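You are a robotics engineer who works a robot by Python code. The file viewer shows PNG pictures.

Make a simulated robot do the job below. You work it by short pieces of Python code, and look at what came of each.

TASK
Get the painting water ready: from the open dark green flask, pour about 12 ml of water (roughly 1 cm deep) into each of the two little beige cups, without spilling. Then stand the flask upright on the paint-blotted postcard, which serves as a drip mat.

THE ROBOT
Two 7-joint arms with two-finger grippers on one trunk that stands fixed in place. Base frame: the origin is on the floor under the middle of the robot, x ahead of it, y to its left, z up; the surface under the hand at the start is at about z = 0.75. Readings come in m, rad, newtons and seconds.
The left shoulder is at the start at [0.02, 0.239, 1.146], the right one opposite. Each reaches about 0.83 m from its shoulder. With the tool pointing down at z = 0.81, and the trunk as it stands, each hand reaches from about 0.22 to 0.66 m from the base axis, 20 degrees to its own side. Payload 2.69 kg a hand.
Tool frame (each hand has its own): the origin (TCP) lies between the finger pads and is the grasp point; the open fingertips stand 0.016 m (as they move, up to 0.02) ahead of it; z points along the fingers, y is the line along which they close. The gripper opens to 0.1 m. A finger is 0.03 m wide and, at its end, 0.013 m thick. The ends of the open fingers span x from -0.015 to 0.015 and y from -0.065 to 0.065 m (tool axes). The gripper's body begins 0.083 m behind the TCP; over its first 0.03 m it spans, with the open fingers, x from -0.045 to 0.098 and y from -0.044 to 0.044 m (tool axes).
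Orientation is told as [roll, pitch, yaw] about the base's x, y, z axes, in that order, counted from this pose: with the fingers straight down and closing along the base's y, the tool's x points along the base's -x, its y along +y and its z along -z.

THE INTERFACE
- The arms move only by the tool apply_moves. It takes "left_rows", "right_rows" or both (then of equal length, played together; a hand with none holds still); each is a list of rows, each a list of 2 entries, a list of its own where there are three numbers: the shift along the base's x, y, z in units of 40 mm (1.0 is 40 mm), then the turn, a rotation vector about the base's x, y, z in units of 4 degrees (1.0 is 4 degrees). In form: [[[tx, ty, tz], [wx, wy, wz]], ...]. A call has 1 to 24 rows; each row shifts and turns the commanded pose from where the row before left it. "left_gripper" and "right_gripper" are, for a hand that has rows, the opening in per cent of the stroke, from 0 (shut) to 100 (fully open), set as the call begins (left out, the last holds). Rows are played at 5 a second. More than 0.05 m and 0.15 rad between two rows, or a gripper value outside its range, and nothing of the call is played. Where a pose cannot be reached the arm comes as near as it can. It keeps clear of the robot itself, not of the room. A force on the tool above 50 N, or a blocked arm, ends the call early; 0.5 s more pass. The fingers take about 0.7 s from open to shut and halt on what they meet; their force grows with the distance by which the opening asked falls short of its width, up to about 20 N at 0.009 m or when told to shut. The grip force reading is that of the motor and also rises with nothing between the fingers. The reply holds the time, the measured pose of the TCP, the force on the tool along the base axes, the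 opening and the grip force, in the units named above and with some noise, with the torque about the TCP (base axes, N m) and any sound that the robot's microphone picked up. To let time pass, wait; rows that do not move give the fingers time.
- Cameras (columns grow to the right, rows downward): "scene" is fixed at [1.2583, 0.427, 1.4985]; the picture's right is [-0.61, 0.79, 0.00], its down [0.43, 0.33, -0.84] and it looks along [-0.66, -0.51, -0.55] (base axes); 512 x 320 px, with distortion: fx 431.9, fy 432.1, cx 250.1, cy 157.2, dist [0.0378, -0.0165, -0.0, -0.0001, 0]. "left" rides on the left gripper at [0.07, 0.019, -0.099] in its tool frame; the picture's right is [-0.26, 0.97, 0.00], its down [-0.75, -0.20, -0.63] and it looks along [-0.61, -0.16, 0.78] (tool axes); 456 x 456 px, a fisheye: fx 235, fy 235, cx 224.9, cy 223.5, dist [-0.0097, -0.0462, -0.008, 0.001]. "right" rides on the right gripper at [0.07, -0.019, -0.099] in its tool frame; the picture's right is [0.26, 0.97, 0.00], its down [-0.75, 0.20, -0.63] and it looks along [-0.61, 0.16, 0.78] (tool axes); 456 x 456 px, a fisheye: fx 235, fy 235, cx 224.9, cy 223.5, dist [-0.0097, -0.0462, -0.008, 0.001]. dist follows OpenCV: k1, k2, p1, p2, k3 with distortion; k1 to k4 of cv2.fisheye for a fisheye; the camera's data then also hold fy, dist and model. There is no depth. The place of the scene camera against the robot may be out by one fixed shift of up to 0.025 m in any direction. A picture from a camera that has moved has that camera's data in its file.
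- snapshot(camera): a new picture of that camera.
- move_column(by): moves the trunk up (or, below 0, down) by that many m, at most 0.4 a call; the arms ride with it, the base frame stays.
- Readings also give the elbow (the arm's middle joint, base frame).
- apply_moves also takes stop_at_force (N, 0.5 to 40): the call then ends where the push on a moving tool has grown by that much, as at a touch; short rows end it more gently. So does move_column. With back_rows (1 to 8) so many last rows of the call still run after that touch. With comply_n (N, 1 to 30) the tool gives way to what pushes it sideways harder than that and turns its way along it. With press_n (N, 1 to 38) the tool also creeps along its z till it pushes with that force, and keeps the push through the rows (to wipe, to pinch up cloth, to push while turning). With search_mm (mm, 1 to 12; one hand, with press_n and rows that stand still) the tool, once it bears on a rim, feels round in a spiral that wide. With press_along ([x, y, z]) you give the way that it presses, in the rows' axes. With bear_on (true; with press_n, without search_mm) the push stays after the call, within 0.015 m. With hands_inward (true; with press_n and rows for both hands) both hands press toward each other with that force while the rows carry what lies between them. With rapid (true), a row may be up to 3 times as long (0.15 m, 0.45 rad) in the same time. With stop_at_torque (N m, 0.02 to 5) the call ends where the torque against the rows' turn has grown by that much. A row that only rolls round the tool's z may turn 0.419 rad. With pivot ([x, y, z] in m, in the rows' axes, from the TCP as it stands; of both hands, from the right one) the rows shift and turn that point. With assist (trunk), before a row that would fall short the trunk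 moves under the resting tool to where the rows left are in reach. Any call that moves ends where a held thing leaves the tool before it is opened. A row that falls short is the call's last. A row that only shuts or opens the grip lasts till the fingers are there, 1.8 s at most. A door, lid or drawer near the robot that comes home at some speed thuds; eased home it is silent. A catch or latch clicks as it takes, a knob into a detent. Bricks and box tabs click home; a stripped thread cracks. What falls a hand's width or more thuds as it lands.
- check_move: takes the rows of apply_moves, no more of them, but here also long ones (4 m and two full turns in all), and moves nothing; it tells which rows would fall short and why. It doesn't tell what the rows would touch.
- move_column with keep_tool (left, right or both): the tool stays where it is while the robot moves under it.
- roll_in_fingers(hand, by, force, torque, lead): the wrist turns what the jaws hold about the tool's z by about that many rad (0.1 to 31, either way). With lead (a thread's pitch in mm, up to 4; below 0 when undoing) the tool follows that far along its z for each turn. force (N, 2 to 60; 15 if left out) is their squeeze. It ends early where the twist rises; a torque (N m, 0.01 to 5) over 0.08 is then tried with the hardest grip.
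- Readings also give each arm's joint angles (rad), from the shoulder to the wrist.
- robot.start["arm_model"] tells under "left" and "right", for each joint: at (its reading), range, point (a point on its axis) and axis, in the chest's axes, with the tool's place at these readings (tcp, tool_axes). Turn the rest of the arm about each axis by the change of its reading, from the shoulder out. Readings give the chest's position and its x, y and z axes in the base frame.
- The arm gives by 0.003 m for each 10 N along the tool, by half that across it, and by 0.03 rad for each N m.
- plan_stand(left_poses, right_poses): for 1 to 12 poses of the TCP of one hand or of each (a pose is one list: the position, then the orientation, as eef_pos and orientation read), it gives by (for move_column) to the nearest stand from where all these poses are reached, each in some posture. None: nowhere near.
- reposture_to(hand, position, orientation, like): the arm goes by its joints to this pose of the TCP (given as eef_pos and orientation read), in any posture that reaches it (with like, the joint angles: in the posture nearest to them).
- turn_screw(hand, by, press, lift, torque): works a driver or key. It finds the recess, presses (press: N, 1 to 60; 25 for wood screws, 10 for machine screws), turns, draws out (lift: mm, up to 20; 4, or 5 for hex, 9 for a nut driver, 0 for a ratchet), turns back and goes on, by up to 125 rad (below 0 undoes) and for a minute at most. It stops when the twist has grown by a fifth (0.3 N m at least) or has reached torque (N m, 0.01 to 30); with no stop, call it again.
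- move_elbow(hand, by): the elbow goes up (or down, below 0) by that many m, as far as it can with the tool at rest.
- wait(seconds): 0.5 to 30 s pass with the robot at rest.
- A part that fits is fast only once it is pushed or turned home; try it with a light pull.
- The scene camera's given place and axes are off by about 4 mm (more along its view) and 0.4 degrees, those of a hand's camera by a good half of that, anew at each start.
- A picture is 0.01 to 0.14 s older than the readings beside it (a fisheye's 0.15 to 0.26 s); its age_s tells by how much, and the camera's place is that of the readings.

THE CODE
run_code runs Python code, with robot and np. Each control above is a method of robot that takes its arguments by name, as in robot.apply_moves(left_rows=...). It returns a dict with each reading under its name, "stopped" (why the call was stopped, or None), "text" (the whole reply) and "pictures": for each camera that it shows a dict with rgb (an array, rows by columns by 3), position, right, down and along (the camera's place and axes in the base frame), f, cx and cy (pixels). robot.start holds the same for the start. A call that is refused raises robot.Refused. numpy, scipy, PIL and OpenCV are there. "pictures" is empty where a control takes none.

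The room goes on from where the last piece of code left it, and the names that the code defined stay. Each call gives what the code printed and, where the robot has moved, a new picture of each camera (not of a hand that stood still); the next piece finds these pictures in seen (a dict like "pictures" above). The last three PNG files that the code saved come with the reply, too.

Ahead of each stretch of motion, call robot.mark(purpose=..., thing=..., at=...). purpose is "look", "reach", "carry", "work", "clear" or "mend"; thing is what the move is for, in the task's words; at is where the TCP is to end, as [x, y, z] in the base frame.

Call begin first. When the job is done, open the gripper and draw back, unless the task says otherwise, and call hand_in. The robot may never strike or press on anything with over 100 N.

Request:
begin()

```text
The code runs in /workdir/runs/start0.
clock: 0.0
left_eef_pos: [0.4316, -0.0025, 1.0259]
left_orientation: [0.004, 0.0, 0.001]
left_wrist_force: [-0.9, 0.5, 0.0]
left_wrist_torque: [-0.01, 0.01, 0.01]
left_gripper_width: 0.0998
left_gripper_force: 0.0
left_joint angles: [2.538, -0.168, 0.613, 1.634, -0.286, -0.925, 0.771]
left_elbow: [0.2207, 0.1712, 1.3941]
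right_eef_pos: [0.4458, -0.3971, 1.0404]
right_orientation: [0.002, 0.001, 0.001]
right_wrist_force: [0.8, 0.5, 0.2]
right_wrist_torque: [-0.02, 0.02, 0.01]
right_gripper_width: 0.1003
right_gripper_force: 0.0
right_joint angles: [2.705, 0.312, -0.209, 1.731, -0.227, -0.908, -0.188]
right_elbow: [0.1731, -0.3452, 1.4079]
trunk travel left (down, up): [-0.373, 0.317]
chest position: [0.0205, -0.0007, 1.1452]
chest axes: [[0.9999, 0.0002, -0.0173], [-0.0002, 1.0, 0.0001], [0.0173, -0.0001, 0.9999]]
at 0 s; pictures: scene, right, left
```

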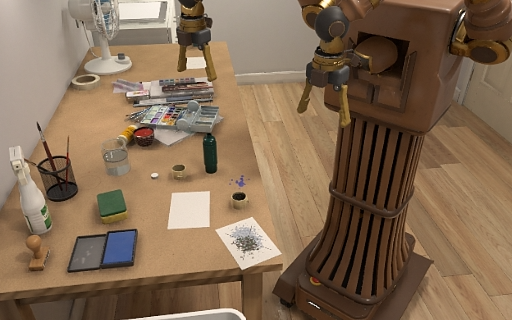

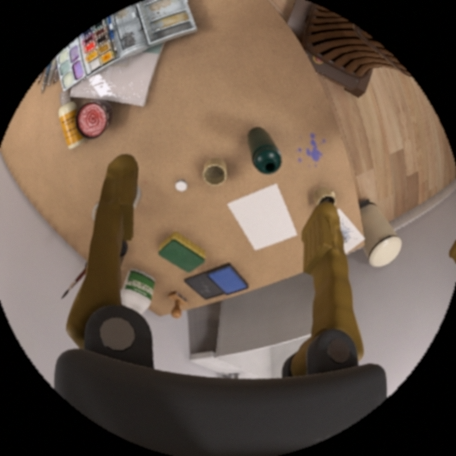

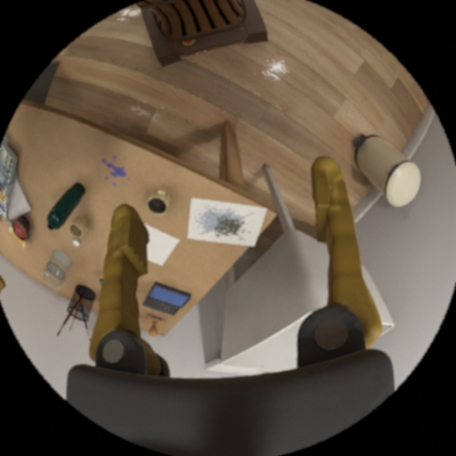

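```python
import cv2, json
from PIL import Image
st=robot.start
print(st.keys())
for k,p in st['pictures'].items():
    print(k,{a:(b if a!='rgb' else b.shape) for a,b in p.items()})
print(st['arm_model'])
def zoom(p,box,s,name):
    x0,y0,x1,y1=box
    im=Image.fromarray(p['rgb'][y0:y1,x0:x1]).resize(((x1-x0)*s,(y1-y0)*s),Image.BICUBIC)
    im.save(name)
P0=st['pictures']
zoom(P0['scene'],(130,110,300,280),6,'a.png')
zoom(P0['right'],(160,100,380,280),5,'b.png')
zoom(P0['left'],(30,140,290,290),4,'c.png')
```

```text
dict_keys(['stopped', 'text', 'clock', 'left_eef_pos', 'left_orientation', 'left_wrist_force', 'left_wrist_torque', 'left_gripper_width', 'left_gripper_force', 'left_joint angles', 'left_elbow', 'right_eef_pos', 'right_orientation', 'right_wrist_force', 'right_wrist_torque', 'right_gripper_width', 'right_gripper_force', 'right_joint angles', 'right_elbow', 'trunk travel left (down, up)', 'chest position', 'chest axes', 'pictures', 'arm_model'])
scene {'position': array([1.2583, 0.427 , 1.4985]), 'right': array([-0.6103,  0.7922,  0.    ]), 'down': array([ 0.433 ,  0.3336, -0.8374]), 'along': array([-0.6634, -0.5111, -0.5466]), 'f': 431.9, 'cx': 250.1, 'cy': 157.2, 'fy': 432.1, 'dist': array([ 0.0378, -0.0165, -0.    , -0.0001,  0.    ]), 'model': 'radial', 'age_s': 0.058, 'rgb': (320, 512, 3)}
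right {'position': array([ 0.3765, -0.4163,  1.1395]), 'right': array([-0.258 ,  0.9662,  0.0027]), 'down': array([0.7508, 0.1987, 0.63  ]), 'along': array([ 0.6081,  0.1646, -0.7766]), 'f': 235.0, 'cx': 224.9, 'cy': 223.5, 'fy': 235.0, 'dist': array([-0.0097, -0.0462, -0.008 ,  0.001 ]), 'model': 'fisheye', 'age_s': 0.18, 'rgb': (456, 456, 3)}
left {'position': array([0.3612, 0.0161, 1.1257]), 'right': array([0.2569, 0.9664, 0.0027]), 'down': array([ 0.7515, -0.2015,  0.6282]), 'along': array([ 0.6077, -0.1593, -0.778 ]), 'f': 235.0, 'cx': 224.9, 'cy': 223.5, 'fy': 235.0, 'dist': array([-0.0097, -0.0462, -0.008 ,  0.001 ]), 'model': 'fisheye', 'age_s': 0.214, 'rgb': (456, 456, 3)}
{'left': {'at': [2.53823, -0.16685, 0.61279, 1.6345, -0.28606, -0.92485, 0.77213], 'range': [[-1.15192, 2.96706], [-0.40143, 2.56563], [-2.56563, 2.56563], [0.03491, 2.51327], [-2.86234, 2.86234], [-2.00713, 2.00713], [-3.00197, 3.00197]], 'point': [[0.0002, 0.1699, 0.0004], [0.0002, 0.2389, 0.0004], [0.053, 0.2228, 0.0799], [0.1946, 0.1686, 0.2495], [0.2684, 0.1097, 0.2173], [0.3883, -0.0027, 0.0992], [0.3902, -0.0026, 0.0443]], 'axis': [[0.0, -1.0, 0.0001], [-0.8331, 0.0, 0.5531], [-0.5455, 0.166, -0.8215], [0.5543, 0.8067, -0.2051], [-0.5927, 0.5555, 0.5832], [-0.6967, -0.717, -0.0251], [-0.0341, -0.0019, 0.9994]], 'slides': [False, False, False, False, False, False, False], 'tcp': [0.3953, -0.0023, -0.1056], 'tool_axes': [[-0.9994, -0.0008, -0.0341], [-0.0009, 1.0, 0.0018], [0.0341, 0.0019, -0.9994]]}, 'right': {'at': [2.70596, 0.31276, -0.20944, 1.73206, -0.22689, -0.90775, -0.1885], 'range': [[-1.15192, 2.96706], [-0.40143, 2.56563], [-2.56563, 2.56563], [0.03491, 2.51327], [-2.86234, 2.86234], [-2.00713, 2.00713], [-3.00197, 3.00197]], 'point': [[0.0002, -0.1697, 0.0004], [0.0002, -0.2387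, 0.0004], [0.0376, -0.2685, 0.0845], [0.1505, -0.3438, 0.2673], [0.2415, -0.3676, 0.2344], [0.4023, -0.3971, 0.1151], [0.4042, -0.3969, 0.0601]], 'axis': [[0.0, -1.0, 0.0001], [0.9138, 0.0, -0.4062], [0.3865, -0.3077, 0.8695], [0.3122, 0.9307, 0.1906], [0.7945, -0.1458, -0.5895], [-0.187, -0.9823, -0.0091], [0.0338, 0.0028, -0.9994]], 'slides': [False, False, False, False, False, False, False], 'tcp': [0.4093, -0.3965, -0.0898], 'tool_axes': [[-0.9994, -0.0002, -0.0338], [-0.0003, 1.0, 0.0028], [0.0338, 0.0028, -0.9994]]}}
at 0 s; pictures: a.png, b.png, c.png
```

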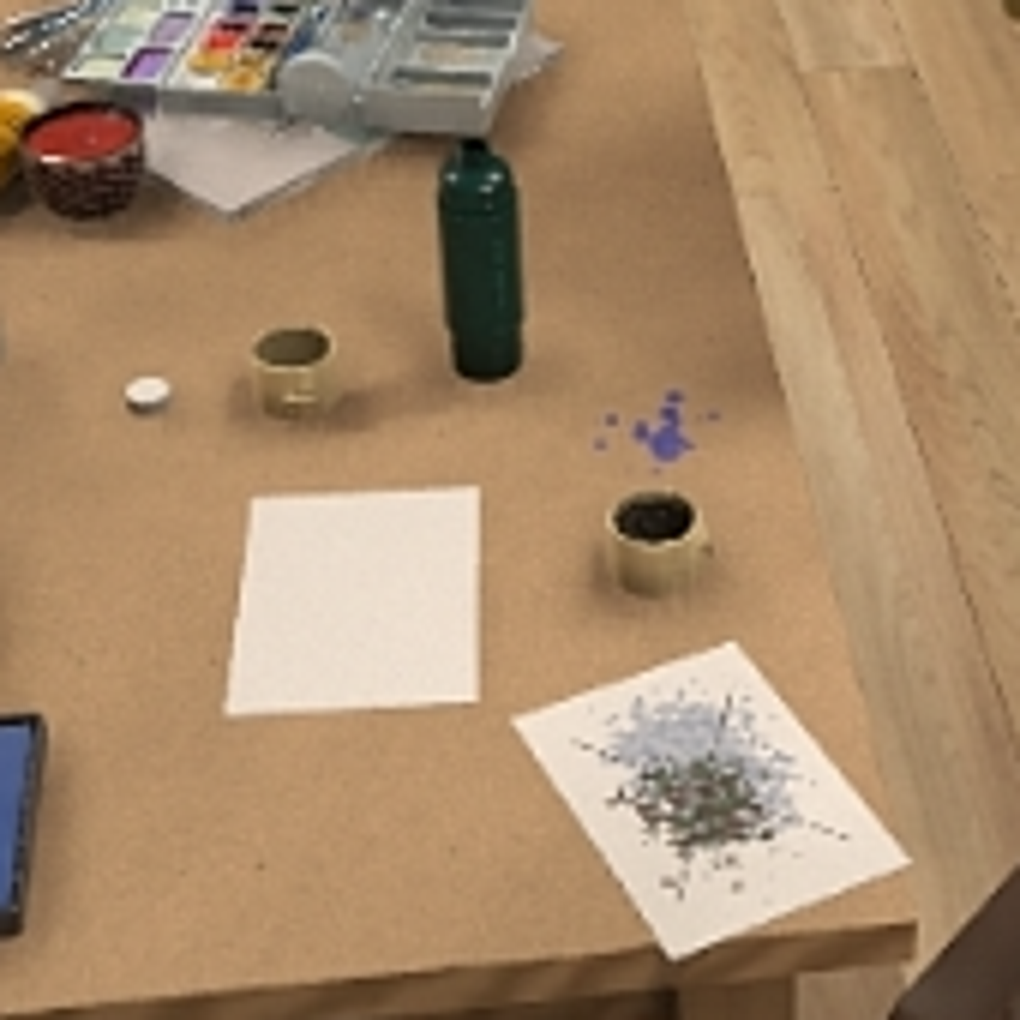

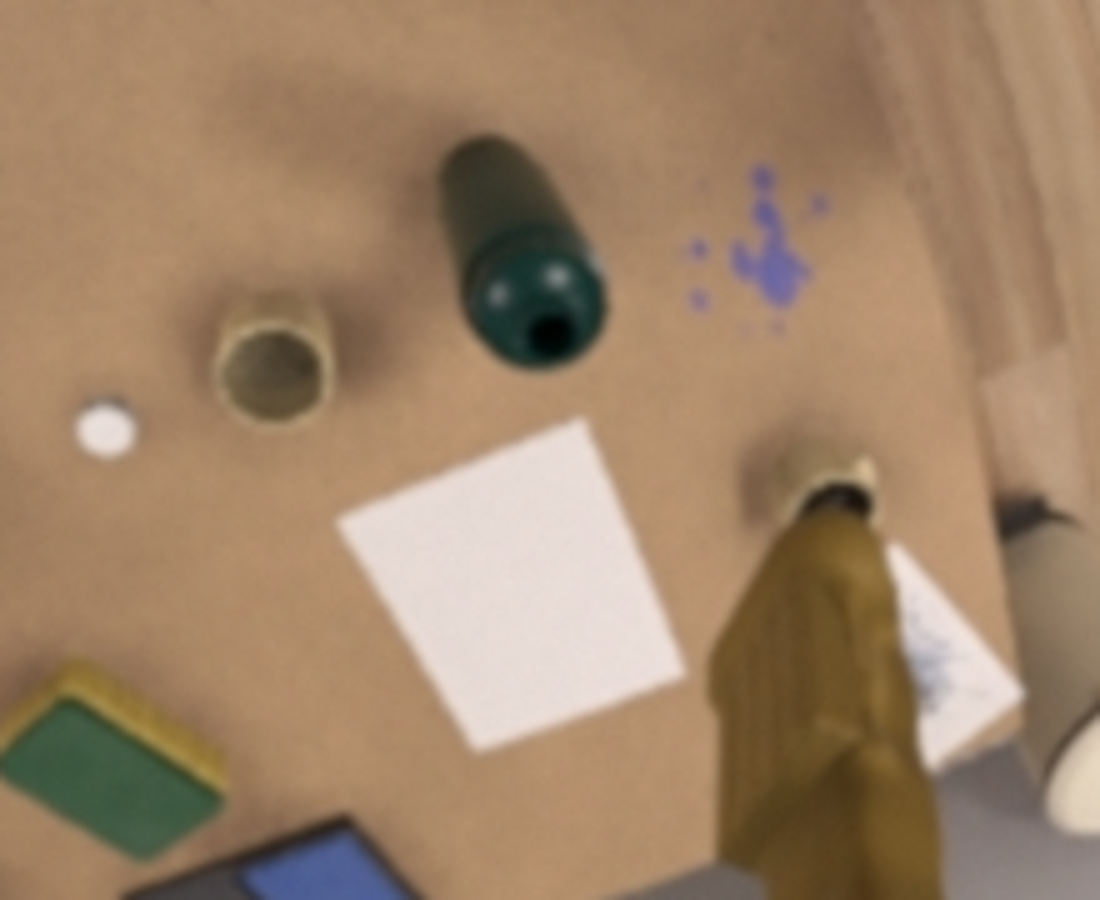

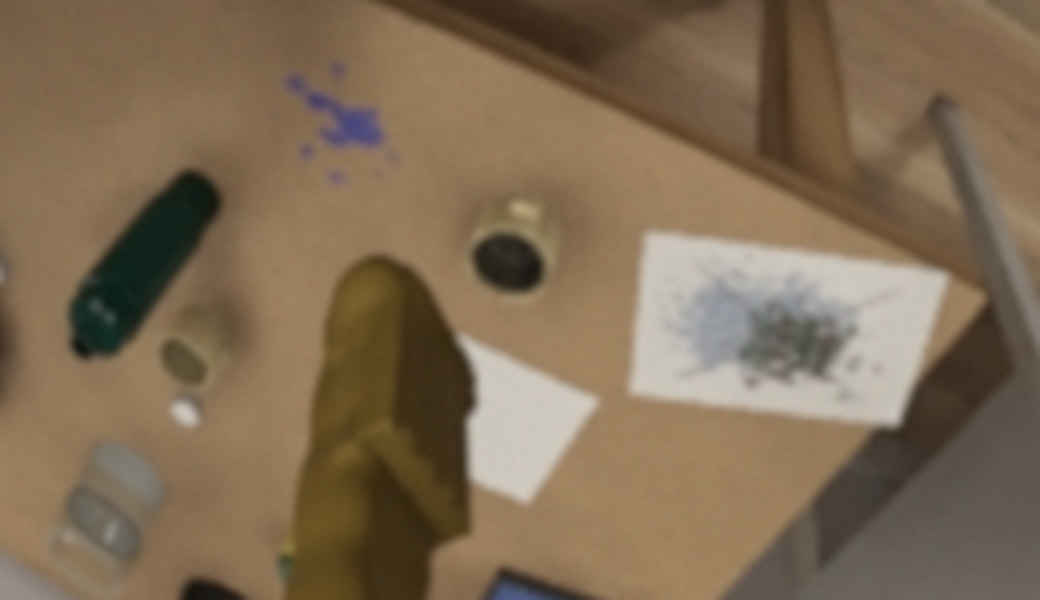

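```python
from scipy.spatial.transform import Rotation as Rot
from scipy.optimize import least_squares
def ray(p,uv):
    K=np.array([[p['f'],0,p['cx']],[0,p['fy'],p['cy']],[0,0,1.]])
    pts=np.array(uv,float).reshape(-1,1,2)
    if p['model']=='fisheye': n=cv2.fisheye.undistortPoints(pts,K,np.array(p['dist'],float))
    else: n=cv2.undistortPoints(pts,K,np.array(p['dist'],float))
    n=n.reshape(-1,2)
    d=n[:,:1]*p['right']+n[:,1:]*p['down']+p['along']
    d/=np.linalg.norm(d,axis=1,keepdims=True)
    return d if len(d)>1 else d[0]
def proj(p,X):
    X=np.atleast_2d(np.array(X,float))-p['position']
    x=X@p['right'];y=X@p['down'];z=X@p['along']
    d=p['dist']
    if p['model']=='fisheye':
        r=np.hypot(x,y);th=np.arctan2(r,z)
        td=th*(1+d[0]*th**2+d[1]*th**4+d[2]*th**6+d[3]*th**8)
        u=td*x/np.maximum(r,1e-9);v=td*y/np.maximum(r,1e-9)
    else:
        a=x/z;b=y/z;r2=a*a+b*b;k=1+d[0]*r2+d[1]*r2**2+d[4]*r2**3
        u=a*k+2*d[2]*a*b+d[3]*(r2+2*a*a);v=b*k+d[2]*(r2+2*b*b)+2*d[3]*a*b
    return np.c_[u*p['f']+p['cx'],v*p['fy']+p['cy']]
def onz(p,uv,z):
    d=ray(p,uv);return p['position']+d*(z-p['position'][2])/d[2]
def tri(obs):
    A=np.zeros((3,3));b=np.zeros(3)
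    for p,uv in obs:
        d=ray(p,uv);M=np.eye(3)-np.outer(d,d);A+=M;b+=M@p['position']
    X=np.linalg.solve(A,b)
    return X,[np.round(proj(p,X)[0]-uv,1) for p,uv in obs]
def avg(cam,n=8):
    ps=[robot.snapshot(camera=cam)['pictures'][cam] for i in range(n)]
    q=dict(ps[-1]);q['rgbf']=np.mean([p['rgb'].astype(float) for p in ps],0);q['rgb']=np.clip(q['rgbf']+.5,0,255).astype(np.uint8)
    for k in ['position','right','down','along']: q[k]=np.mean([p[k] for p in ps],0)
    return q
A0={c:avg(c) for c in ['scene','right','left']}
for c in A0: print(c,A0[c]['position'],A0[c]['along'])
def Z(box,s,xy): return np.array([box[0]+(xy[0]+.5)/s-.5,box[1]+(xy[1]+.5)/s-.5])
S=lambda x,y:(A0['scene'],Z((130,110),6,(x,y)))
R=lambda x,y:(A0['right'],Z((160,100),5,(x,y)))
L=lambda x,y:(A0['left'],Z((30,140),4,(x,y)))
pts={'blot':[S(666,443),R(779,275),L(360,127)],
'dot1':[S(611,420),R(699,249),L(306,152)],
'dot2':[S(600,444),R(700,299),L(336,177)],
'dot3':[S(714,416),R(820,206),L(337,70)],
'dot4':[S(675,397),R(763,179),L(294,82)],
'cap':[S(147,390),R(106,431),L(184,412)],
'paperNR':[S(480,701),R(687,675),L(599,400)],
'paperNL':[S(226,715),R(477,754),L(529,505)],
'cardA':[S(733,641),L(647,232)],
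'cardB':[S(911,861),R(1025,692),L(949,272)],
'cardC':[S(674,959),L(899,427)],
'cardD':[S(512,720),L(630,393)],
'mouth':[S(474,143),R(550,334),L(80,349)],
'cup1':[S(293,347),R(273,375),L(183,363)],
'cup2':[S(654,517),L(507,262)]}
for k,o in pts.items():
    X,r=tri(o);print(k,X.round(4),r, tri(o[1:])[0].round(4) if len(o)>2 else '')
zoom(A0['scene'],(160,120,260,220),10,'a.png')
zoom(A0['right'],(190,115,300,195),10,'b.png')
zoom(A0['left'],(40,170,180,250),8,'c.png')
```

```text
scene [1.2583 0.427  1.4985] [-0.6634 -0.5111 -0.5466]
right [ 0.3765 -0.4163  1.1395] [ 0.6081  0.1646 -0.7766]
left [0.3612 0.0161 1.1257] [ 0.6077 -0.1593 -0.778 ]
blot [ 0.4787 -0.214   0.7522] [array([-1.5, -0.8]), array([ 0.7, -0. ]), array([ 1.6, -1.5])] [ 0.4789 -0.2167  0.7553]
dot1 [ 0.48   -0.2479  0.7524] [array([-1.6, -1.1]), array([0.7, 0.2]), array([ 1.7, -1.9])] [ 0.4801 -0.2507  0.7562]
dot2 [ 0.4983 -0.2394  0.7521] [array([-1.6, -1. ]), array([0.7, 0.1]), array([ 1.6, -1.7])] [ 0.4984 -0.2422  0.7556]
dot3 [ 0.4475 -0.2101  0.7527] [array([-1.8, -1. ]), array([0.8, 0.1]), array([ 2., -2.])] [ 0.448  -0.2135  0.7565]
dot4 [ 0.4456 -0.2355  0.7521] [array([-1.7, -1. ]), array([ 0.8, -0.3]), array([ 2. , -1.6])] [ 0.4459 -0.2385  0.756 ]
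cap [ 0.6062 -0.4379  0.76  ] [array([-1.2, -1.3]), array([ 0.8, -0.2]), array([ 1. , -1.1])] [ 0.6054 -0.439   0.7638]
paperNR [ 0.6688 -0.1641  0.7513] [array([-2.1, -1.2]), array([ 0.8, -0.2]), array([ 1.6, -1.4])] [ 0.6683 -0.1673  0.7544]
paperNL [ 0.7401 -0.2424  0.7519] [array([-1.9, -1.3]), array([ 0.8, -0.1]), array([ 1.1, -1.2])] [ 0.7396 -0.245   0.7548]
cardA [ 0.5733 -0.1005  0.7523] [array([-1.6, -1.1]), array([ 2.1, -1.6])] 
cardB [0.6347 0.0336 0.7502] [array([-2.2, -0.6]), array([ 0.3, -0. ]), array([ 1.8, -1.4])] [0.6337 0.0293 0.7534]
cardC [ 0.7308 -0.0086  0.752 ] [array([-2. , -1.2]), array([ 1.9, -1.4])] 
cardD [ 0.6681 -0.1448  0.7514] [array([-1.6, -1.3]), array([ 1.9, -1.5])] 
mouth [ 0.4793 -0.3288  0.8786] [array([-1.4, -0.7]), array([1.9, 0.4]), array([ 0.5, -1.7])] [ 0.4802 -0.3314  0.8797]
cup1 [ 0.558  -0.3836  0.7814] [array([-1.4, -1.1]), array([1.2, 0.3]), array([ 0.8, -1.5])] [ 0.5583 -0.3857  0.7838]
cup2 [ 0.5541 -0.159   0.7812] [array([-1.3, -1.2]), array([ 2. , -1.6])]
at 0 s; pictures: a.png, b.png, c.png
```

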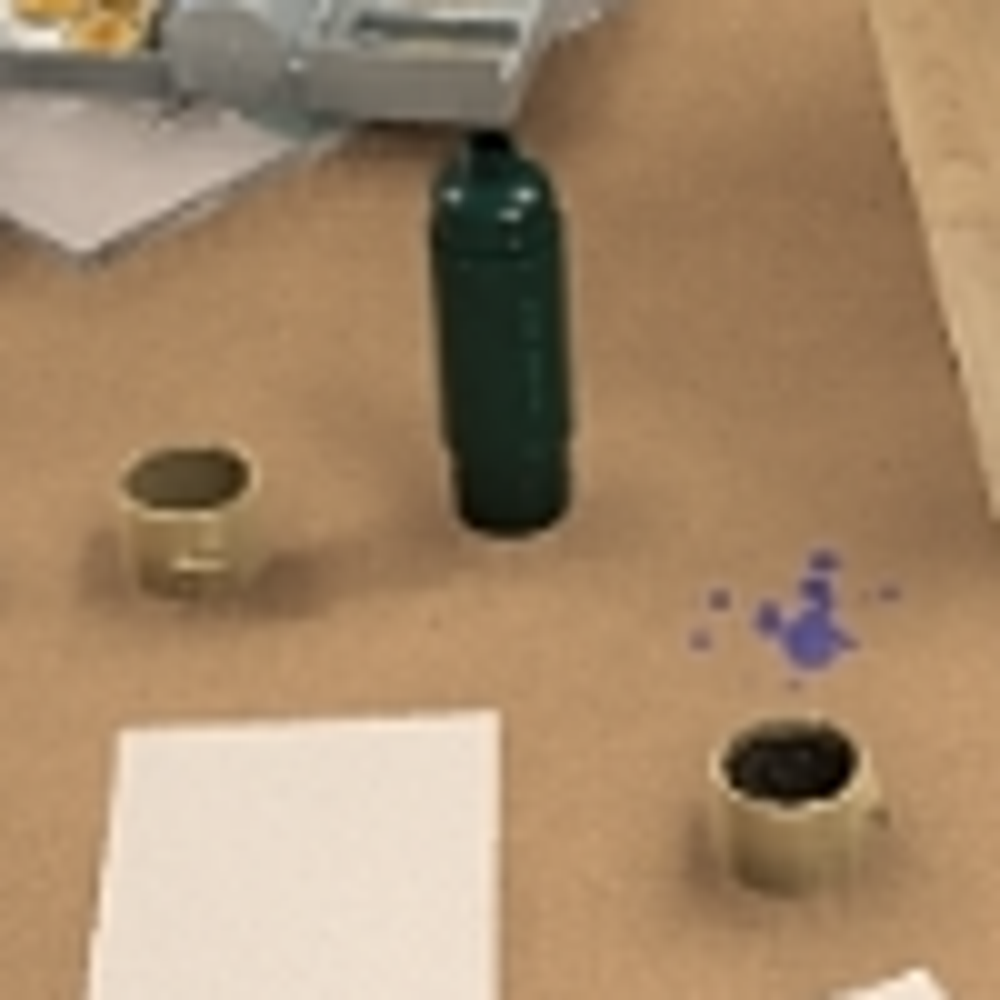

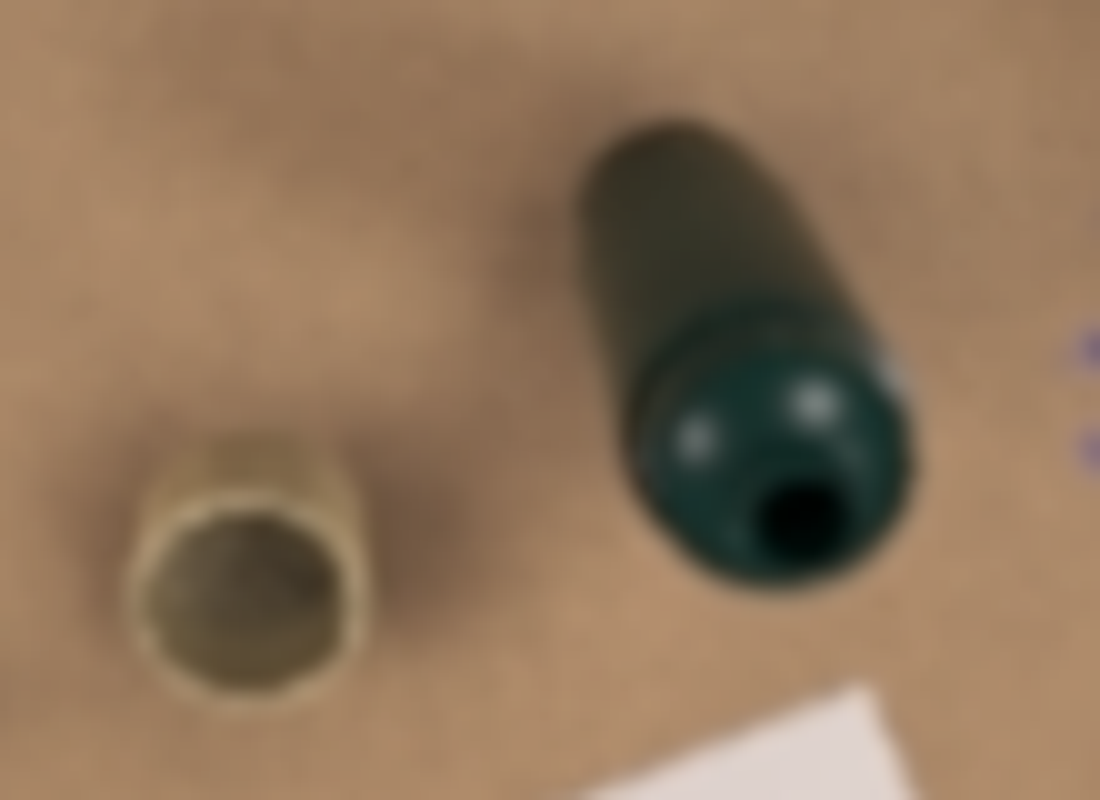

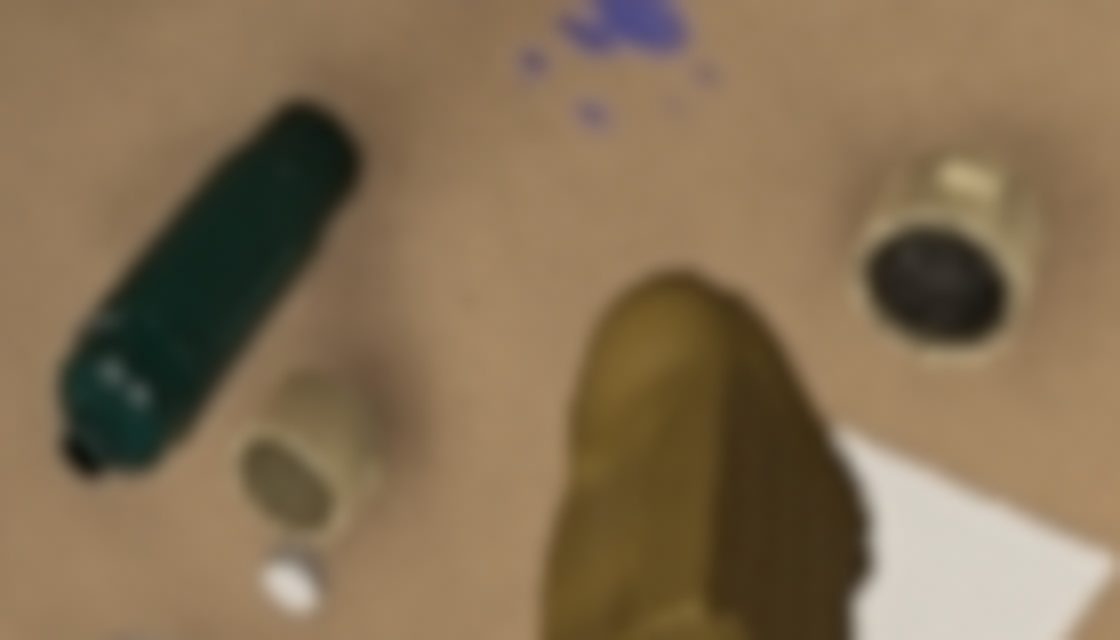

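```python
r=robot.snapshot(camera='scene');print({k:v for k,v in r.items() if k!='pictures'})
def adj(p,v):
    q=dict(p);Rm=Rot.from_rotvec(v[3:]).as_matrix()
    q['position']=p['position']+v[:3]
    for k in['right','down','along']:q[k]=Rm@p[k]
    return q
flat=['blot','dot1','dot2','dot3','dot4','paperNR','paperNL','cardA','cardB','cardC','cardD']
names=list(pts);cams=['scene','right','left']
def camname(p): return [c for c in cams if A0[c] is p][0]
def res(x):
    C={c:adj(A0[c],x[6*i:6*i+6]) for i,c in enumerate(cams)}
    r=[x[0:3]/.012,x[3:6]/.005,x[6:9]/.002,x[9:12]/.004,x[12:15]/.002,x[15:18]/.004,[(x[18]-.75)/.005]]
    for j,n in enumerate(names):
        X=x[19+3*j:22+3*j]
        for p,uv in pts[n]: r.append((proj(C[camname(p)],X)[0]-uv)/(.25 if n in flat else .6))
        if n in flat:r.append([(X[2]-x[18])/.0003])
    return np.concatenate(r)
x0=np.r_[np.zeros(18),.75,np.concatenate([tri(pts[n])[0] for n in names])]
s=least_squares(res,x0,x_scale=.001);x=s.x
print(x[:18].reshape(3,6).round(4),x[18],s.cost)
for j,n in enumerate(names):print(n,x[19+3*j:22+3*j].round(4))
C0={c:adj(A0[c],x[6*i:6*i+6]) for i,c in enumerate(cams)};zt=x[18]
def ortho(p,z,xr=(.25,.9),yr=(-.8,.1),s=1000):
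    xs=np.arange(xr[1],xr[0],-1/s);ys=np.arange(yr[1],yr[0],-1/s)
    Y,X=np.meshgrid(ys,xs);uv=proj(p,np.c_[X.ravel(),Y.ravel(),np.full(X.size,z)]).astype(np.float32)
    im=cv2.remap(p['rgb'],uv[:,0].reshape(X.shape),uv[:,1].reshape(X.shape),cv2.INTER_CUBIC)
    for gx in np.arange(np.ceil(xr[0]*10),xr[1]*10+.01)/10:
        r=int((xr[1]-gx)*s);cv2.line(im,(0,r),(im.shape[1],r),(255,255,0),1);cv2.putText(im,'%.1f'%gx,(2,r-2),0,.5,(255,0,0),1)
    for gy in np.arange(np.ceil(yr[0]*10),yr[1]*10+.01)/10:
        c=int((yr[1]-gy)*s);cv2.line(im,(c,0),(c,im.shape[0]),(255,255,0),1);cv2.putText(im,'%.1f'%gy,(c+2,14),0,.5,(255,0,0),1)
    return im
Image.fromarray(ortho(C0['scene'],zt)).save('a.png');Image.fromarray(ortho(C0['right'],zt)).save('b.png')
zoom(A0['scene'],(90,0,400,200),4,'c.png')
```

```text
{'stopped': None, 'text': 'taken', 'taken': ''}
[[-0.0017 -0.0099  0.0026  0.0004 -0.0017 -0.0004]
 [ 0.0004 -0.0008  0.0004  0.0013 -0.0011  0.0017]
 [-0.0004  0.001  -0.0011  0.0017 -0.0011 -0.0012]] 0.7537712838364363 9.912783107837267
blot [ 0.4794 -0.2158  0.7538]
dot1 [ 0.4808 -0.2498  0.7538]
dot2 [ 0.499  -0.2413  0.7537]
dot3 [ 0.4485 -0.2122  0.7539]
dot4 [ 0.4465 -0.2374  0.7537]
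cap [ 0.6073 -0.4394  0.761 ]
paperNR [ 0.669  -0.166   0.7537]
paperNL [ 0.7405 -0.2441  0.7538]
cardA [ 0.574  -0.1034  0.7538]
cardB [0.634  0.0305 0.7537]
cardC [ 0.7308 -0.012   0.7539]
cardD [ 0.6688 -0.1475  0.7536]
mouth [ 0.4803 -0.3312  0.8787]
cup1 [ 0.559  -0.3856  0.7821]
cup2 [ 0.555 -0.162  0.782]
at 0 s; pictures: a.png, b.png, c.png
```

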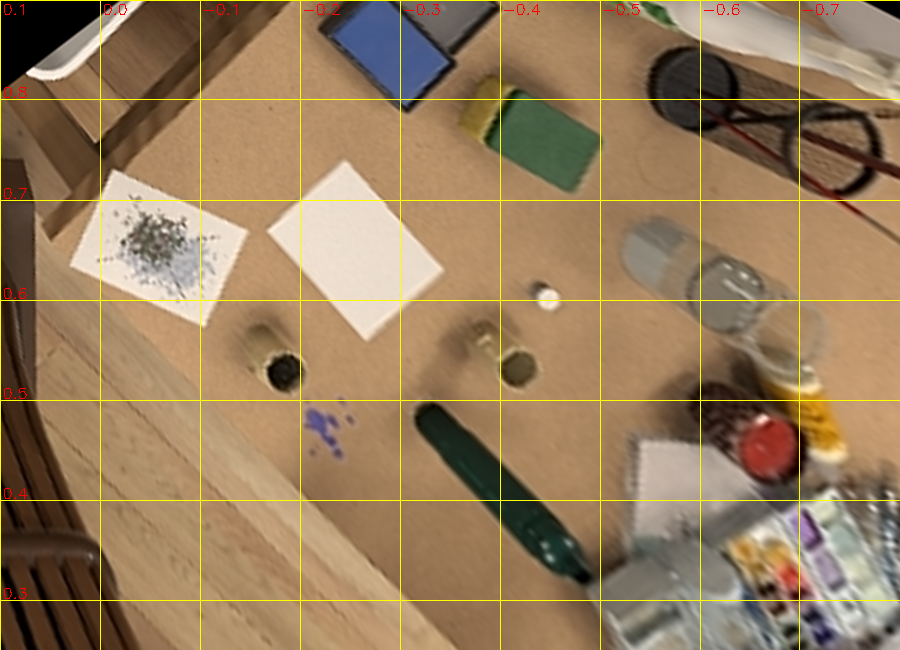

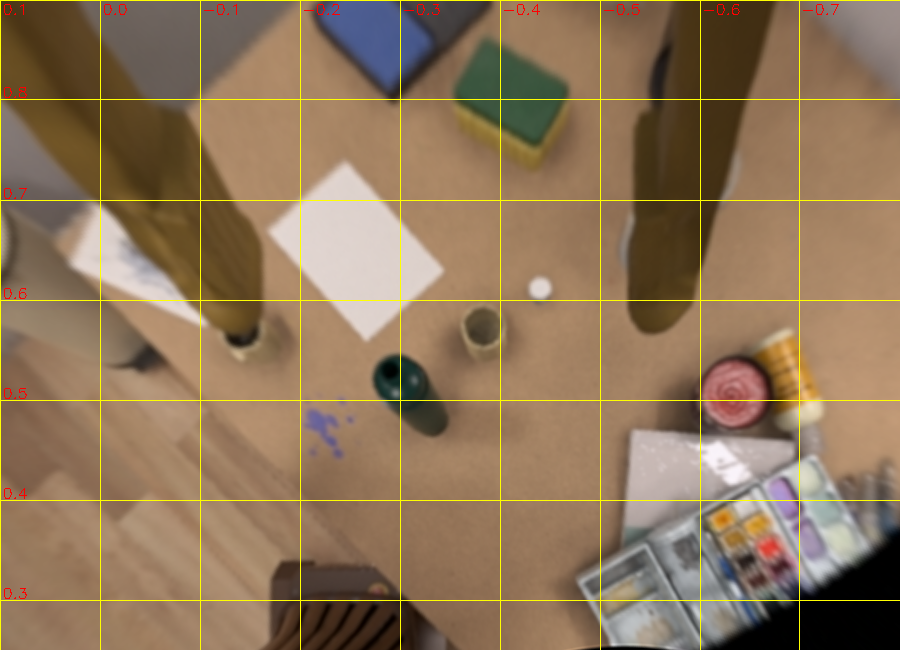

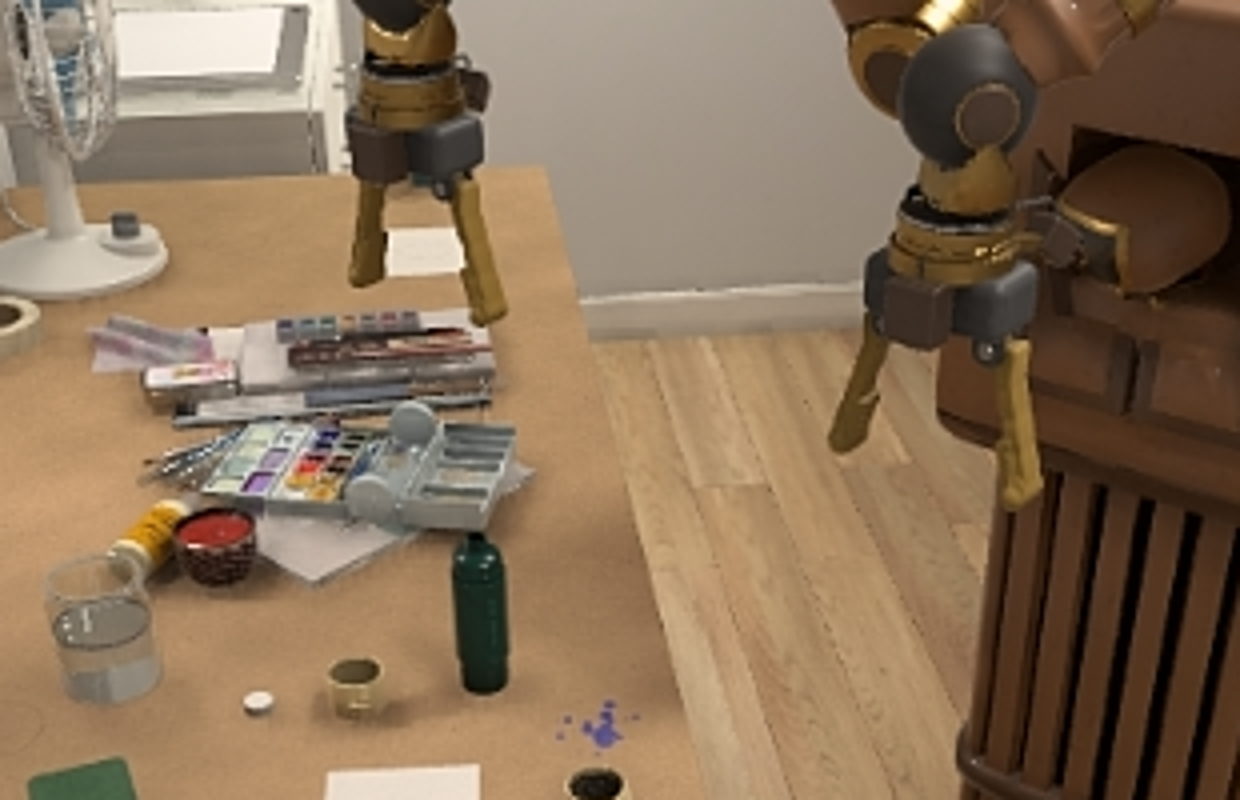

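```python
AM=st['arm_model'];CH=np.array(st['chest position']);CA=np.array(st['chest axes']).T
def fk(q,hand='right',ch=CH,ca=CA,full=False):
    m=AM[hand];Rm=np.eye(3);t=np.zeros(3);P=[];Ax=[]
    for i in range(7):
        p=np.array(m['point'][i]);a=np.array(m['axis'][i]);a=a/np.linalg.norm(a)
        P.append(ch+ca@(Rm@p+t));Ax.append(ca@Rm@a)
        Ri=Rot.from_rotvec(a*(q[i]-m['at'][i])).as_matrix()
        t=t+Rm@(p-Ri@p);Rm=Rm@Ri
    pos=ch+ca@(Rm@np.array(m['tcp'])+t);Ro=ca@Rm@np.array(m['tool_axes']).T
    return (pos,Ro,np.array(P),np.array(Ax)) if full else (pos,Ro)
q0=np.array(st['right_joint angles'])
print(fk(q0), fk(q0,ca=CA.T))
```

```text
(array([ 0.42860776, -0.39705152,  1.04829898]), array([[-9.99886385e-01, -5.23597357e-04,  1.64055694e-02],
       [-4.83240319e-04,  1.00000179e+00,  2.03053883e-03],
       [-1.64059402e-02,  2.02742045e-03, -9.99888340e-01]])) (array([ 0.43155571, -0.39723333,  1.06255122]), array([[-9.98720516e-01, -1.90078306e-04,  5.09857686e-02],
       [-9.02187550e-05,  1.00000232e+00,  1.81717812e-03],
       [-5.09852402e-02,  1.81507221e-03, -9.98722739e-01]]))
at 0 s; pictures: none, as the robot has not moved
```

```python
R0=np.diag([-1.,1,-1])
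def ori2R(o): return Rot.from_euler('xyz',o).as_matrix()@R0
def R2ori(Rm): return Rot.from_matrix(Rm@R0.T).as_euler('xyz')
CA=Rot.from_rotvec([0,.0345,0]).as_matrix();CH=np.array(st['right_eef_pos'])-CA@np.array(AM['right']['tcp']);print(CH,np.array(st['left_eef_pos'])-CA@np.array(AM['left']['tcp']))
fk.__defaults__=('right',CH,CA,False)
rng=np.array(AM['right']['range'])
def ik(pos,Ro,q,hand='right',it=30):
    q=q.copy()
    for i in range(it):
        p,Rm,P,Ax=fk(q,hand,full=True)
        e=np.r_[pos-p,.3*Rot.from_matrix(Ro@Rm.T).as_rotvec()]
        if np.linalg.norm(e)<1e-4:break
        J=np.r_[np.cross(Ax,p-P).T,.3*Ax.T]
        q=np.clip(q+J.T@np.linalg.solve(J@J.T+1e-4*np.eye(6),e),rng[:,0]+.03,rng[:,1]-.03)
    return q,np.linalg.norm(e)
def G(psi,al):
    psi,al=np.radians([psi,al]);z=np.array([np.cos(al)*np.cos(psi),np.cos(al)*np.sin(psi),-np.sin(al)]);x=np.array([np.sin(al)*np.cos(psi),np.sin(al)*np.sin(psi),np.cos(al)])
    return np.c_[x,np.cross(z,x),z]
def tiltR(phi,th):
    phi=np.radians(phi);return Rot.from_rotvec(np.radians(th)*np.array([-np.sin(phi),np.cos(phi),0])).as_matrix()
def follow(q,p0,Ra,p1,Rb,n=15):
    w=Rot.from_matrix(Rb@Ra.T).as_rotvec();em=0
    for s in np.linspace(0,1,n+1)[1:]:
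        q,e=ik(p0+(p1-p0)*s,Rot.from_rotvec(w*s).as_matrix()@Ra,q);em=max(e,em)
    return q,em
pS=np.array(st['right_eef_pos']);RS=ori2R(st['right_orientation'])
F=np.array([.4803,-.3312,.82]);c1=np.array([.559,-.3856,.782]);c2=np.array([.555,-.162,.782]);card=np.array([.652,-.058,.82])
np.set_printoptions(suppress=True,linewidth=200)
for psi in [30,50,70,90]:
  for al in [20]:
    Rg=G(psi,al);q,e=follow(q0,pS,RS,F,Rg)
    P=fk(q,full=True)[2]
    print('psi',psi,al,q.round(2),round(e,4),'elbow',P[3].round(2),'wrist',P[5].round(2))
    qq,e=follow(q,F,Rg,card,Rg);print('   card',qq.round(2),round(e,4))
    for de in [-50,0,50]:
        for c in (c1,c2):
            T=tiltR(psi+de,95);p=c+[0,0,.03]-T@[0,0,.06]
            qq,e=follow(q,F,Rg,p,T@Rg);P=fk(qq,full=True)[2];print('   de',de,qq.round(2),round(e,4),P[3].round(2),P[5].round(2))
print(tri([(C0['scene'],Z((90,0),4,(492,503))),(C0['right'],np.array([197,29.]))]))
zoom(A0['right'],(30,0,230,160),5,'a.png')
```

```text
[ 3.98410460e-02 -6.00000000e-04  1.14426461e+00] [ 4.01777069e-02 -2.00000000e-04  1.14507231e+00]
psi 30 20 [ 1.53  1.27  0.74  1.86  1.68 -0.52 -0.33] 0.0001 elbow [ 0.15 -0.54  1.12] wrist [ 0.31 -0.43  0.89]
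   card [ 1.46  0.36  0.9   1.36  2.61 -0.57 -0.74] 0.0
   de -50 [ 1.54  0.5  -0.08  0.65  0.79 -1.63  2.55] 0.0001 [ 0.32 -0.4   1.1 ] [ 0.53 -0.53  0.93]
   de -50 [1.38 0.72 1.23 1.28 2.7  0.94 0.15] 0.0001 [ 0.29 -0.43  1.08] [ 0.52 -0.31  0.93]
   de 0 [ 1.81  0.25 -0.03  0.97  2.78  1.17 -0.57] 0.0001 [ 0.35 -0.32  1.19] [ 0.58 -0.37  1.  ]
   de 0 [ 1.84 -0.09  0.16  1.07  2.83  1.19 -0.19] 0.0001 [ 0.36 -0.2   1.2 ] [ 0.58 -0.15  1.  ]
   de 50 [ 1.32 -0.37 -1.26  1.83  2.83 -0.61 -0.13] 0.1646 [ 0.34 -0.15  1.05] [ 0.37 -0.43  0.95]
   de 50 [ 1.95 -0.37  0.04  1.74  1.14  0.81  1.06] 0.4853 [ 0.33 -0.12  1.22] [ 0.41 -0.12  0.93]
psi 50 20 [ 1.78  1.05  0.33  1.62  1.09 -0.78  0.29] 0.0 elbow [ 0.21 -0.51  1.15] wrist [ 0.36 -0.48  0.89]
   card [ 1.49  0.34  0.78  1.16  1.56 -0.45  0.24] 0.0
   de -50 [ 1.47  0.48 -0.16  0.43  0.66 -1.91  2.4 ] 0.1753 [ 0.32 -0.39  1.08] [ 0.55 -0.54  0.96]
   de -50 [ 1.67  0.09 -0.1   0.94  0.82 -1.49  2.47] 0.0 [ 0.36 -0.27  1.14] [ 0.58 -0.31  0.93]
   de 0 [ 1.68 -0.13 -0.8   1.03  0.53 -1.05  1.84] 0.0001 [ 0.36 -0.22  1.15] [ 0.58 -0.37  1.  ]
   de 0 [ 1.84 -0.37 -0.31  1.1   0.14 -1.09  2.4 ] 0.0024 [ 0.34 -0.13  1.19] [ 0.57 -0.14  1.  ]
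   de 50 [ 1.32  1.14  1.24  1.71  0.14  0.81 -0.17] 0.0001 [ 0.19 -0.52  1.09] [ 0.41 -0.39  0.93]
   de 50 [ 1.86 -0.37 -0.43  1.93  2.83 -0.7  -1.11] 0.1501 [ 0.34 -0.13  1.2 ] [ 0.38 -0.27  0.94]
psi 70 20 [ 1.72  0.82  0.2   1.31  0.88 -1.17  0.5 ] 0.0 elbow [ 0.27 -0.47  1.15] wrist [ 0.41 -0.51  0.89]
   card [ 1.46  0.15  0.45  0.71  1.09 -0.92  0.88] 0.0001
   de -50 [ 2.94 -0.37  2.54  0.06  2.83  1.98 -2.97] 1.1785 [ 0.08 -0.11  1.44] [ 0.15 -0.    1.71]
   de -50 [ 1.33  0.07 -0.16  0.19  0.72 -1.94  2.54] 0.001 [ 0.34 -0.27  1.04] [ 0.62 -0.29  0.93]
   de 0 [ 1.71 -0.14 -0.74  1.1   0.45 -0.86  1.55] 0.0 [ 0.36 -0.21  1.16] [ 0.57 -0.36  1.  ]
   de 0 [ 1.86 -0.37 -0.27  1.15  0.   -0.95  2.17] 0.0038 [ 0.34 -0.13  1.2 ] [ 0.56 -0.14  1.  ]
   de 50 [ 1.26  1.18  1.33  1.58  0.17  0.37 -0.46] 0.0001 [ 0.18 -0.53  1.09] [ 0.42 -0.44  0.93]
   de 50 [ 1.29  0.78  1.29  1.8   0.13  0.96 -0.26] 0.0001 [ 0.27 -0.45  1.06] [ 0.42 -0.22  0.93]
psi 90 20 [ 1.56  0.65  0.19  0.91  0.74 -1.54  0.59] 0.0 elbow [ 0.3  -0.43  1.11] wrist [ 0.48 -0.52  0.89]
   card [-1.12 -0.37  0.4   0.06  0.84 -1.98  2.97] 0.9729
   de -50 [ 2.94 -0.37  2.54  0.06  2.83  1.98 -2.97] 1.247 [ 0.08 -0.11  1.44] [ 0.15 -0.    1.71]
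   de -50 [ 0.96  0.15 -0.25  0.06  0.67 -1.98  2.54] 0.0622 [ 0.28 -0.3   0.93] [ 0.52 -0.34  0.77]
   de 0 [ 1.77 -0.12 -0.65  1.16  0.37 -0.66  1.26] 0.0 [ 0.36 -0.22  1.18] [ 0.56 -0.36  1.  ]
   de 0 [ 1.89 -0.37 -0.24  1.21 -0.11 -0.79  1.93] 0.0062 [ 0.34 -0.13  1.21] [ 0.56 -0.14  1.  ]
   de 50 [ 1.56  1.07  0.89  1.35  0.76 -0.14 -1.06] 0.0001 [ 0.22 -0.51  1.12] [ 0.45 -0.49  0.93]
   de 50 [ 1.29  0.84  1.32  1.69  0.2   0.52 -0.56] 0.0001 [ 0.26 -0.46  1.07] [ 0.44 -0.26  0.93]
(array([ 0.32286426, -0.46677599,  0.79155202]), [array([-1.1,  0. ]), array([ 2.4, -1.1])])
at 0 s; pictures: a.png
```

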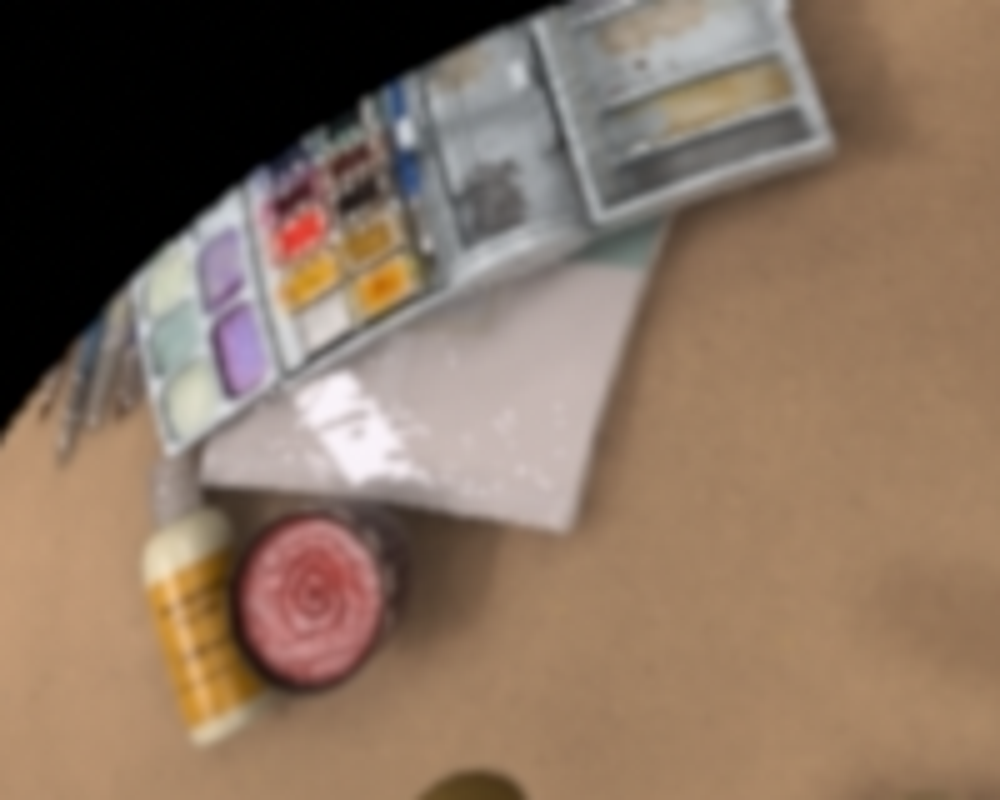

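```python
cmd=[pS.copy(),RS.copy()];LOG=[]
def rows_from(tr,start=None):
    p,Rm=start or cmd;rows=[]
    for p1,R1 in tr:
        rows.append([((p1-p)/.04).tolist(),(np.degrees(Rot.from_matrix(R1@Rm.T).as_rotvec())/4).tolist()]);p,Rm=p1,R1
    return rows
def go(tr,**kw):
    r=robot.apply_moves(right_rows=rows_from(tr),**kw);cmd[0],cmd[1]=tr[-1][0].copy(),tr[-1][1].copy();LOG.append(r)
    e=np.array(r['right_eef_pos'])-cmd[0];w=Rot.from_matrix(ori2R(r['right_orientation'])@cmd[1].T).as_rotvec()
    print('t',r['clock'],'stop',r['stopped'],'pos',r['right_eef_pos'],'err mm',(e*1e3).round(1),'deg',np.degrees(w).round(2),'F',r['right_wrist_force'],'w',r['right_gripper_width'],r['right_gripper_force'],{k:r[k] for k in r if 'sound' in k or 'hear' in k})
    return r
def sm(s): s=np.clip(s,0,1);return s*s*(3-2*s)
def slerp(Ra,Rb,s): return Rot.from_rotvec(Rot.from_matrix(Rb@Ra.T).as_rotvec()*s).as_matrix()@Ra
PSI,AL=65,20
Rg=G(PSI,AL);F=np.array([.4803,-.3312,.815]);pre=F-.075*Rg[:,2]
N=24;tr=[]
def trap(s,a=.2):
    s=np.clip(s,0,1);v=1/(1-a)
    return v*s*s/(2*a) if s<a else (1-v*(1-s)**2/(2*a) if s>1-a else v*(s-a/2))
for i in range(1,N+1):
    s=i/N;p=pS+(pre-pS)*np.array([sm(s),sm(s),sm(s**1.3)]);tr.append((p,slerp(RS,Rg,trap(s/.9))))
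hp=np.array([[x,y,z] for x in(-.015,.015) for y in(-.065,-.05,.05,.065) for z in(.02,-.03,-.08)]+[[x,y,z] for x in(-.045,0,.05,.098) for y in(-.044,0,.044) for z in(-.083,-.113)])
q=q0.copy()
for p,Rm in tr:
    W=p+hp@Rm.T;d=np.hypot(np.maximum(np.hypot(W[:,0]-F[0],W[:,1]-F[1])-.021,0),np.maximum(W[:,2]-.882,0))
    q,e=ik(p,Rm,q);print(p.round(3),d.min().round(3),W[:,2].min().round(3),q.round(2))
rows=rows_from(tr);print(max(np.linalg.norm(r[1])*4 for r in rows))
print(robot.check_move(right_rows=rows)['text'])
for de in (35,45):
    T=tiltR(PSI+de,100);T2=tiltR(PSI+de,45)
    big=tr[3::4]+[(F,Rg),(F+[0,0,.06],Rg),(c1+[0,0,.1]-T2@[0,0,.065],T2@Rg),(c1+[0,0,.025]-T@[0,0,.065],T@Rg),(c1+[0,0,.1]-T2@[0,0,.065],T2@Rg),(c2+[0,0,.1]-T2@[0,0,.065],T2@Rg),(c2+[0,0,.025]-T@[0,0,.065],T@Rg),(c2+[0,0,.1]-T2@[0,0,.065],T2@Rg),(card,Rg)]
    print(robot.check_move(right_rows=rows_from(big))['text'])
    q=q0.copy();pp,RR=pS,RS
    for p,Rm in big:
        q,e=follow(q,pp,RR,p,Rm);pp,RR=p,Rm;print(q.round(2),round(e,4))
```

```text
[ 0.446 -0.397  1.04 ] 0.139 1.02 [ 2.7   0.32 -0.21  1.73 -0.22 -0.92 -0.18]
[ 0.446 -0.397  1.039] 0.139 1.017 [ 2.69  0.33 -0.21  1.7  -0.2  -0.94 -0.17]
[ 0.446 -0.397  1.038] 0.139 1.012 [ 2.67  0.35 -0.21  1.67 -0.17 -0.99 -0.15]
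[ 0.446 -0.397  1.035] 0.138 1.006 [ 2.65  0.37 -0.21  1.63 -0.12 -1.04 -0.11]
[ 0.446 -0.397  1.031] 0.136 0.998 [ 2.61  0.4  -0.21  1.58 -0.07 -1.1  -0.06]
[ 0.447 -0.397  1.026] 0.133 0.989 [ 2.58  0.44 -0.22  1.54 -0.01 -1.15 -0.02]
[ 0.447 -0.397  1.019] 0.128 0.979 [ 2.55  0.47 -0.22  1.5   0.05 -1.2   0.04]
[ 0.447 -0.397  1.011] 0.121 0.969 [ 2.51  0.51 -0.22  1.47  0.1  -1.23  0.09]
[ 0.447 -0.396  1.002] 0.113 0.958 [ 2.47  0.55 -0.22  1.44  0.16 -1.26  0.14]
[ 0.448 -0.396  0.992] 0.104 0.947 [ 2.44  0.59 -0.21  1.42  0.22 -1.28  0.19]
[ 0.448 -0.396  0.981] 0.094 0.935 [ 2.4   0.63 -0.21  1.4   0.28 -1.29  0.24]
[ 0.448 -0.396  0.968] 0.083 0.923 [ 2.36  0.67 -0.2   1.39  0.34 -1.29  0.28]
[ 0.448 -0.396  0.955] 0.071 0.912 [ 2.32  0.71 -0.19  1.39  0.4  -1.29  0.33]
[ 0.449 -0.396  0.942] 0.061 0.9 [ 2.27  0.76 -0.17  1.38  0.46 -1.28  0.37]
[ 0.449 -0.396  0.928] 0.052 0.888 [ 2.22  0.8  -0.15  1.38  0.52 -1.27  0.4 ]
[ 0.449 -0.396  0.914] 0.047 0.878 [ 2.18  0.84 -0.13  1.38  0.58 -1.26  0.44]
[ 0.45  -0.395  0.9  ] 0.044 0.868 [ 2.12  0.88 -0.1   1.39  0.65 -1.24  0.47]
[ 0.45  -0.395  0.887] 0.041 0.859 [ 2.07  0.91 -0.07  1.4   0.71 -1.23  0.49]
[ 0.45  -0.395  0.875] 0.043 0.85 [ 2.02  0.94 -0.04  1.4   0.77 -1.21  0.51]
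[ 0.45  -0.395  0.864] 0.046 0.841 [ 1.97  0.96 -0.01  1.39  0.81 -1.21  0.51]
[ 0.45  -0.395  0.854] 0.047 0.833 [ 1.92  0.96  0.02  1.38  0.83 -1.21  0.51]
[ 0.45  -0.395  0.847] 0.047 0.826 [ 1.89  0.96  0.04  1.36  0.84 -1.21  0.5 ]
[ 0.45  -0.395  0.842] 0.047 0.821 [ 1.86  0.96  0.05  1.35  0.85 -1.21  0.5 ]
[ 0.451 -0.395  0.841] 0.047 0.82 [ 1.86  0.95  0.06  1.35  0.85 -1.22  0.5 ]
7.392263513447174
every row is in reach
every row is in reach
[ 2.65  0.37 -0.21  1.63 -0.12 -1.04 -0.11] 0.0
[ 2.51  0.51 -0.22  1.47  0.1  -1.23  0.09] 0.0
[ 2.36  0.67 -0.2   1.39  0.33 -1.29  0.28] 0.0001
[ 2.18  0.84 -0.13  1.38  0.58 -1.26  0.44] 0.0001
[ 1.97  0.96 -0.01  1.39  0.81 -1.21  0.51] 0.0001
[ 1.86  0.96  0.06  1.35  0.85 -1.22  0.5 ] 0.0
[ 1.74  0.85  0.19  1.38  0.96 -1.1   0.44] 0.0
[ 1.99  0.88  0.08  1.53  0.91 -1.05  0.51] 0.0
[ 2.01  0.66 -0.04  1.31  0.83 -0.6   0.39] 0.0
[1.96 0.66 0.26 1.65 0.53 0.68 0.13] 0.0
[ 2.    0.63 -0.08  1.31  0.91 -0.62  0.35] 0.0
[1.93 0.64 0.55 1.71 1.08 0.12 0.12] 0.0
[1.85 0.24 0.54 1.72 0.86 1.04 0.21] 0.0
[1.92 0.65 0.56 1.71 1.11 0.13 0.08] 0.0001
[ 1.5   0.19  0.48  0.86  1.21 -0.8   0.76] 0.0001
every row is in reach
[ 2.65  0.37 -0.21  1.63 -0.12 -1.04 -0.11] 0.0
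[ 2.51  0.51 -0.22  1.47  0.1  -1.23  0.09] 0.0
[ 2.36  0.67 -0.2   1.39  0.33 -1.29  0.28] 0.0001
[ 2.18  0.84 -0.13  1.38  0.58 -1.26  0.44] 0.0001
[ 1.97  0.96 -0.01  1.39  0.81 -1.21  0.51] 0.0001
[ 1.86  0.96  0.06  1.35  0.85 -1.22  0.5 ] 0.0
[ 1.74  0.85  0.19  1.38  0.96 -1.1   0.44] 0.0
[ 1.99  0.88  0.08  1.53  0.91 -1.05  0.51] 0.0
[ 1.96  0.75  0.07  1.28  0.87 -0.6   0.22] 0.0
[ 1.61  1.07  0.86  1.66  0.15  0.67 -0.18] 0.0001
[ 1.96  0.68 -0.02  1.28  1.01 -0.66  0.15] 0.0001
[ 1.65  0.85  0.97  1.71  1.05  0.27 -0.2 ] 0.0001
[ 1.53  0.61  0.97  1.8   0.31  1.19 -0.05] 0.0
[ 1.64  0.86  0.98  1.71  1.06  0.28 -0.21] 0.0001
[ 1.51  0.17  0.45  0.86  1.24 -0.82  0.75] 0.0001
at 0 s; pictures: scene
```

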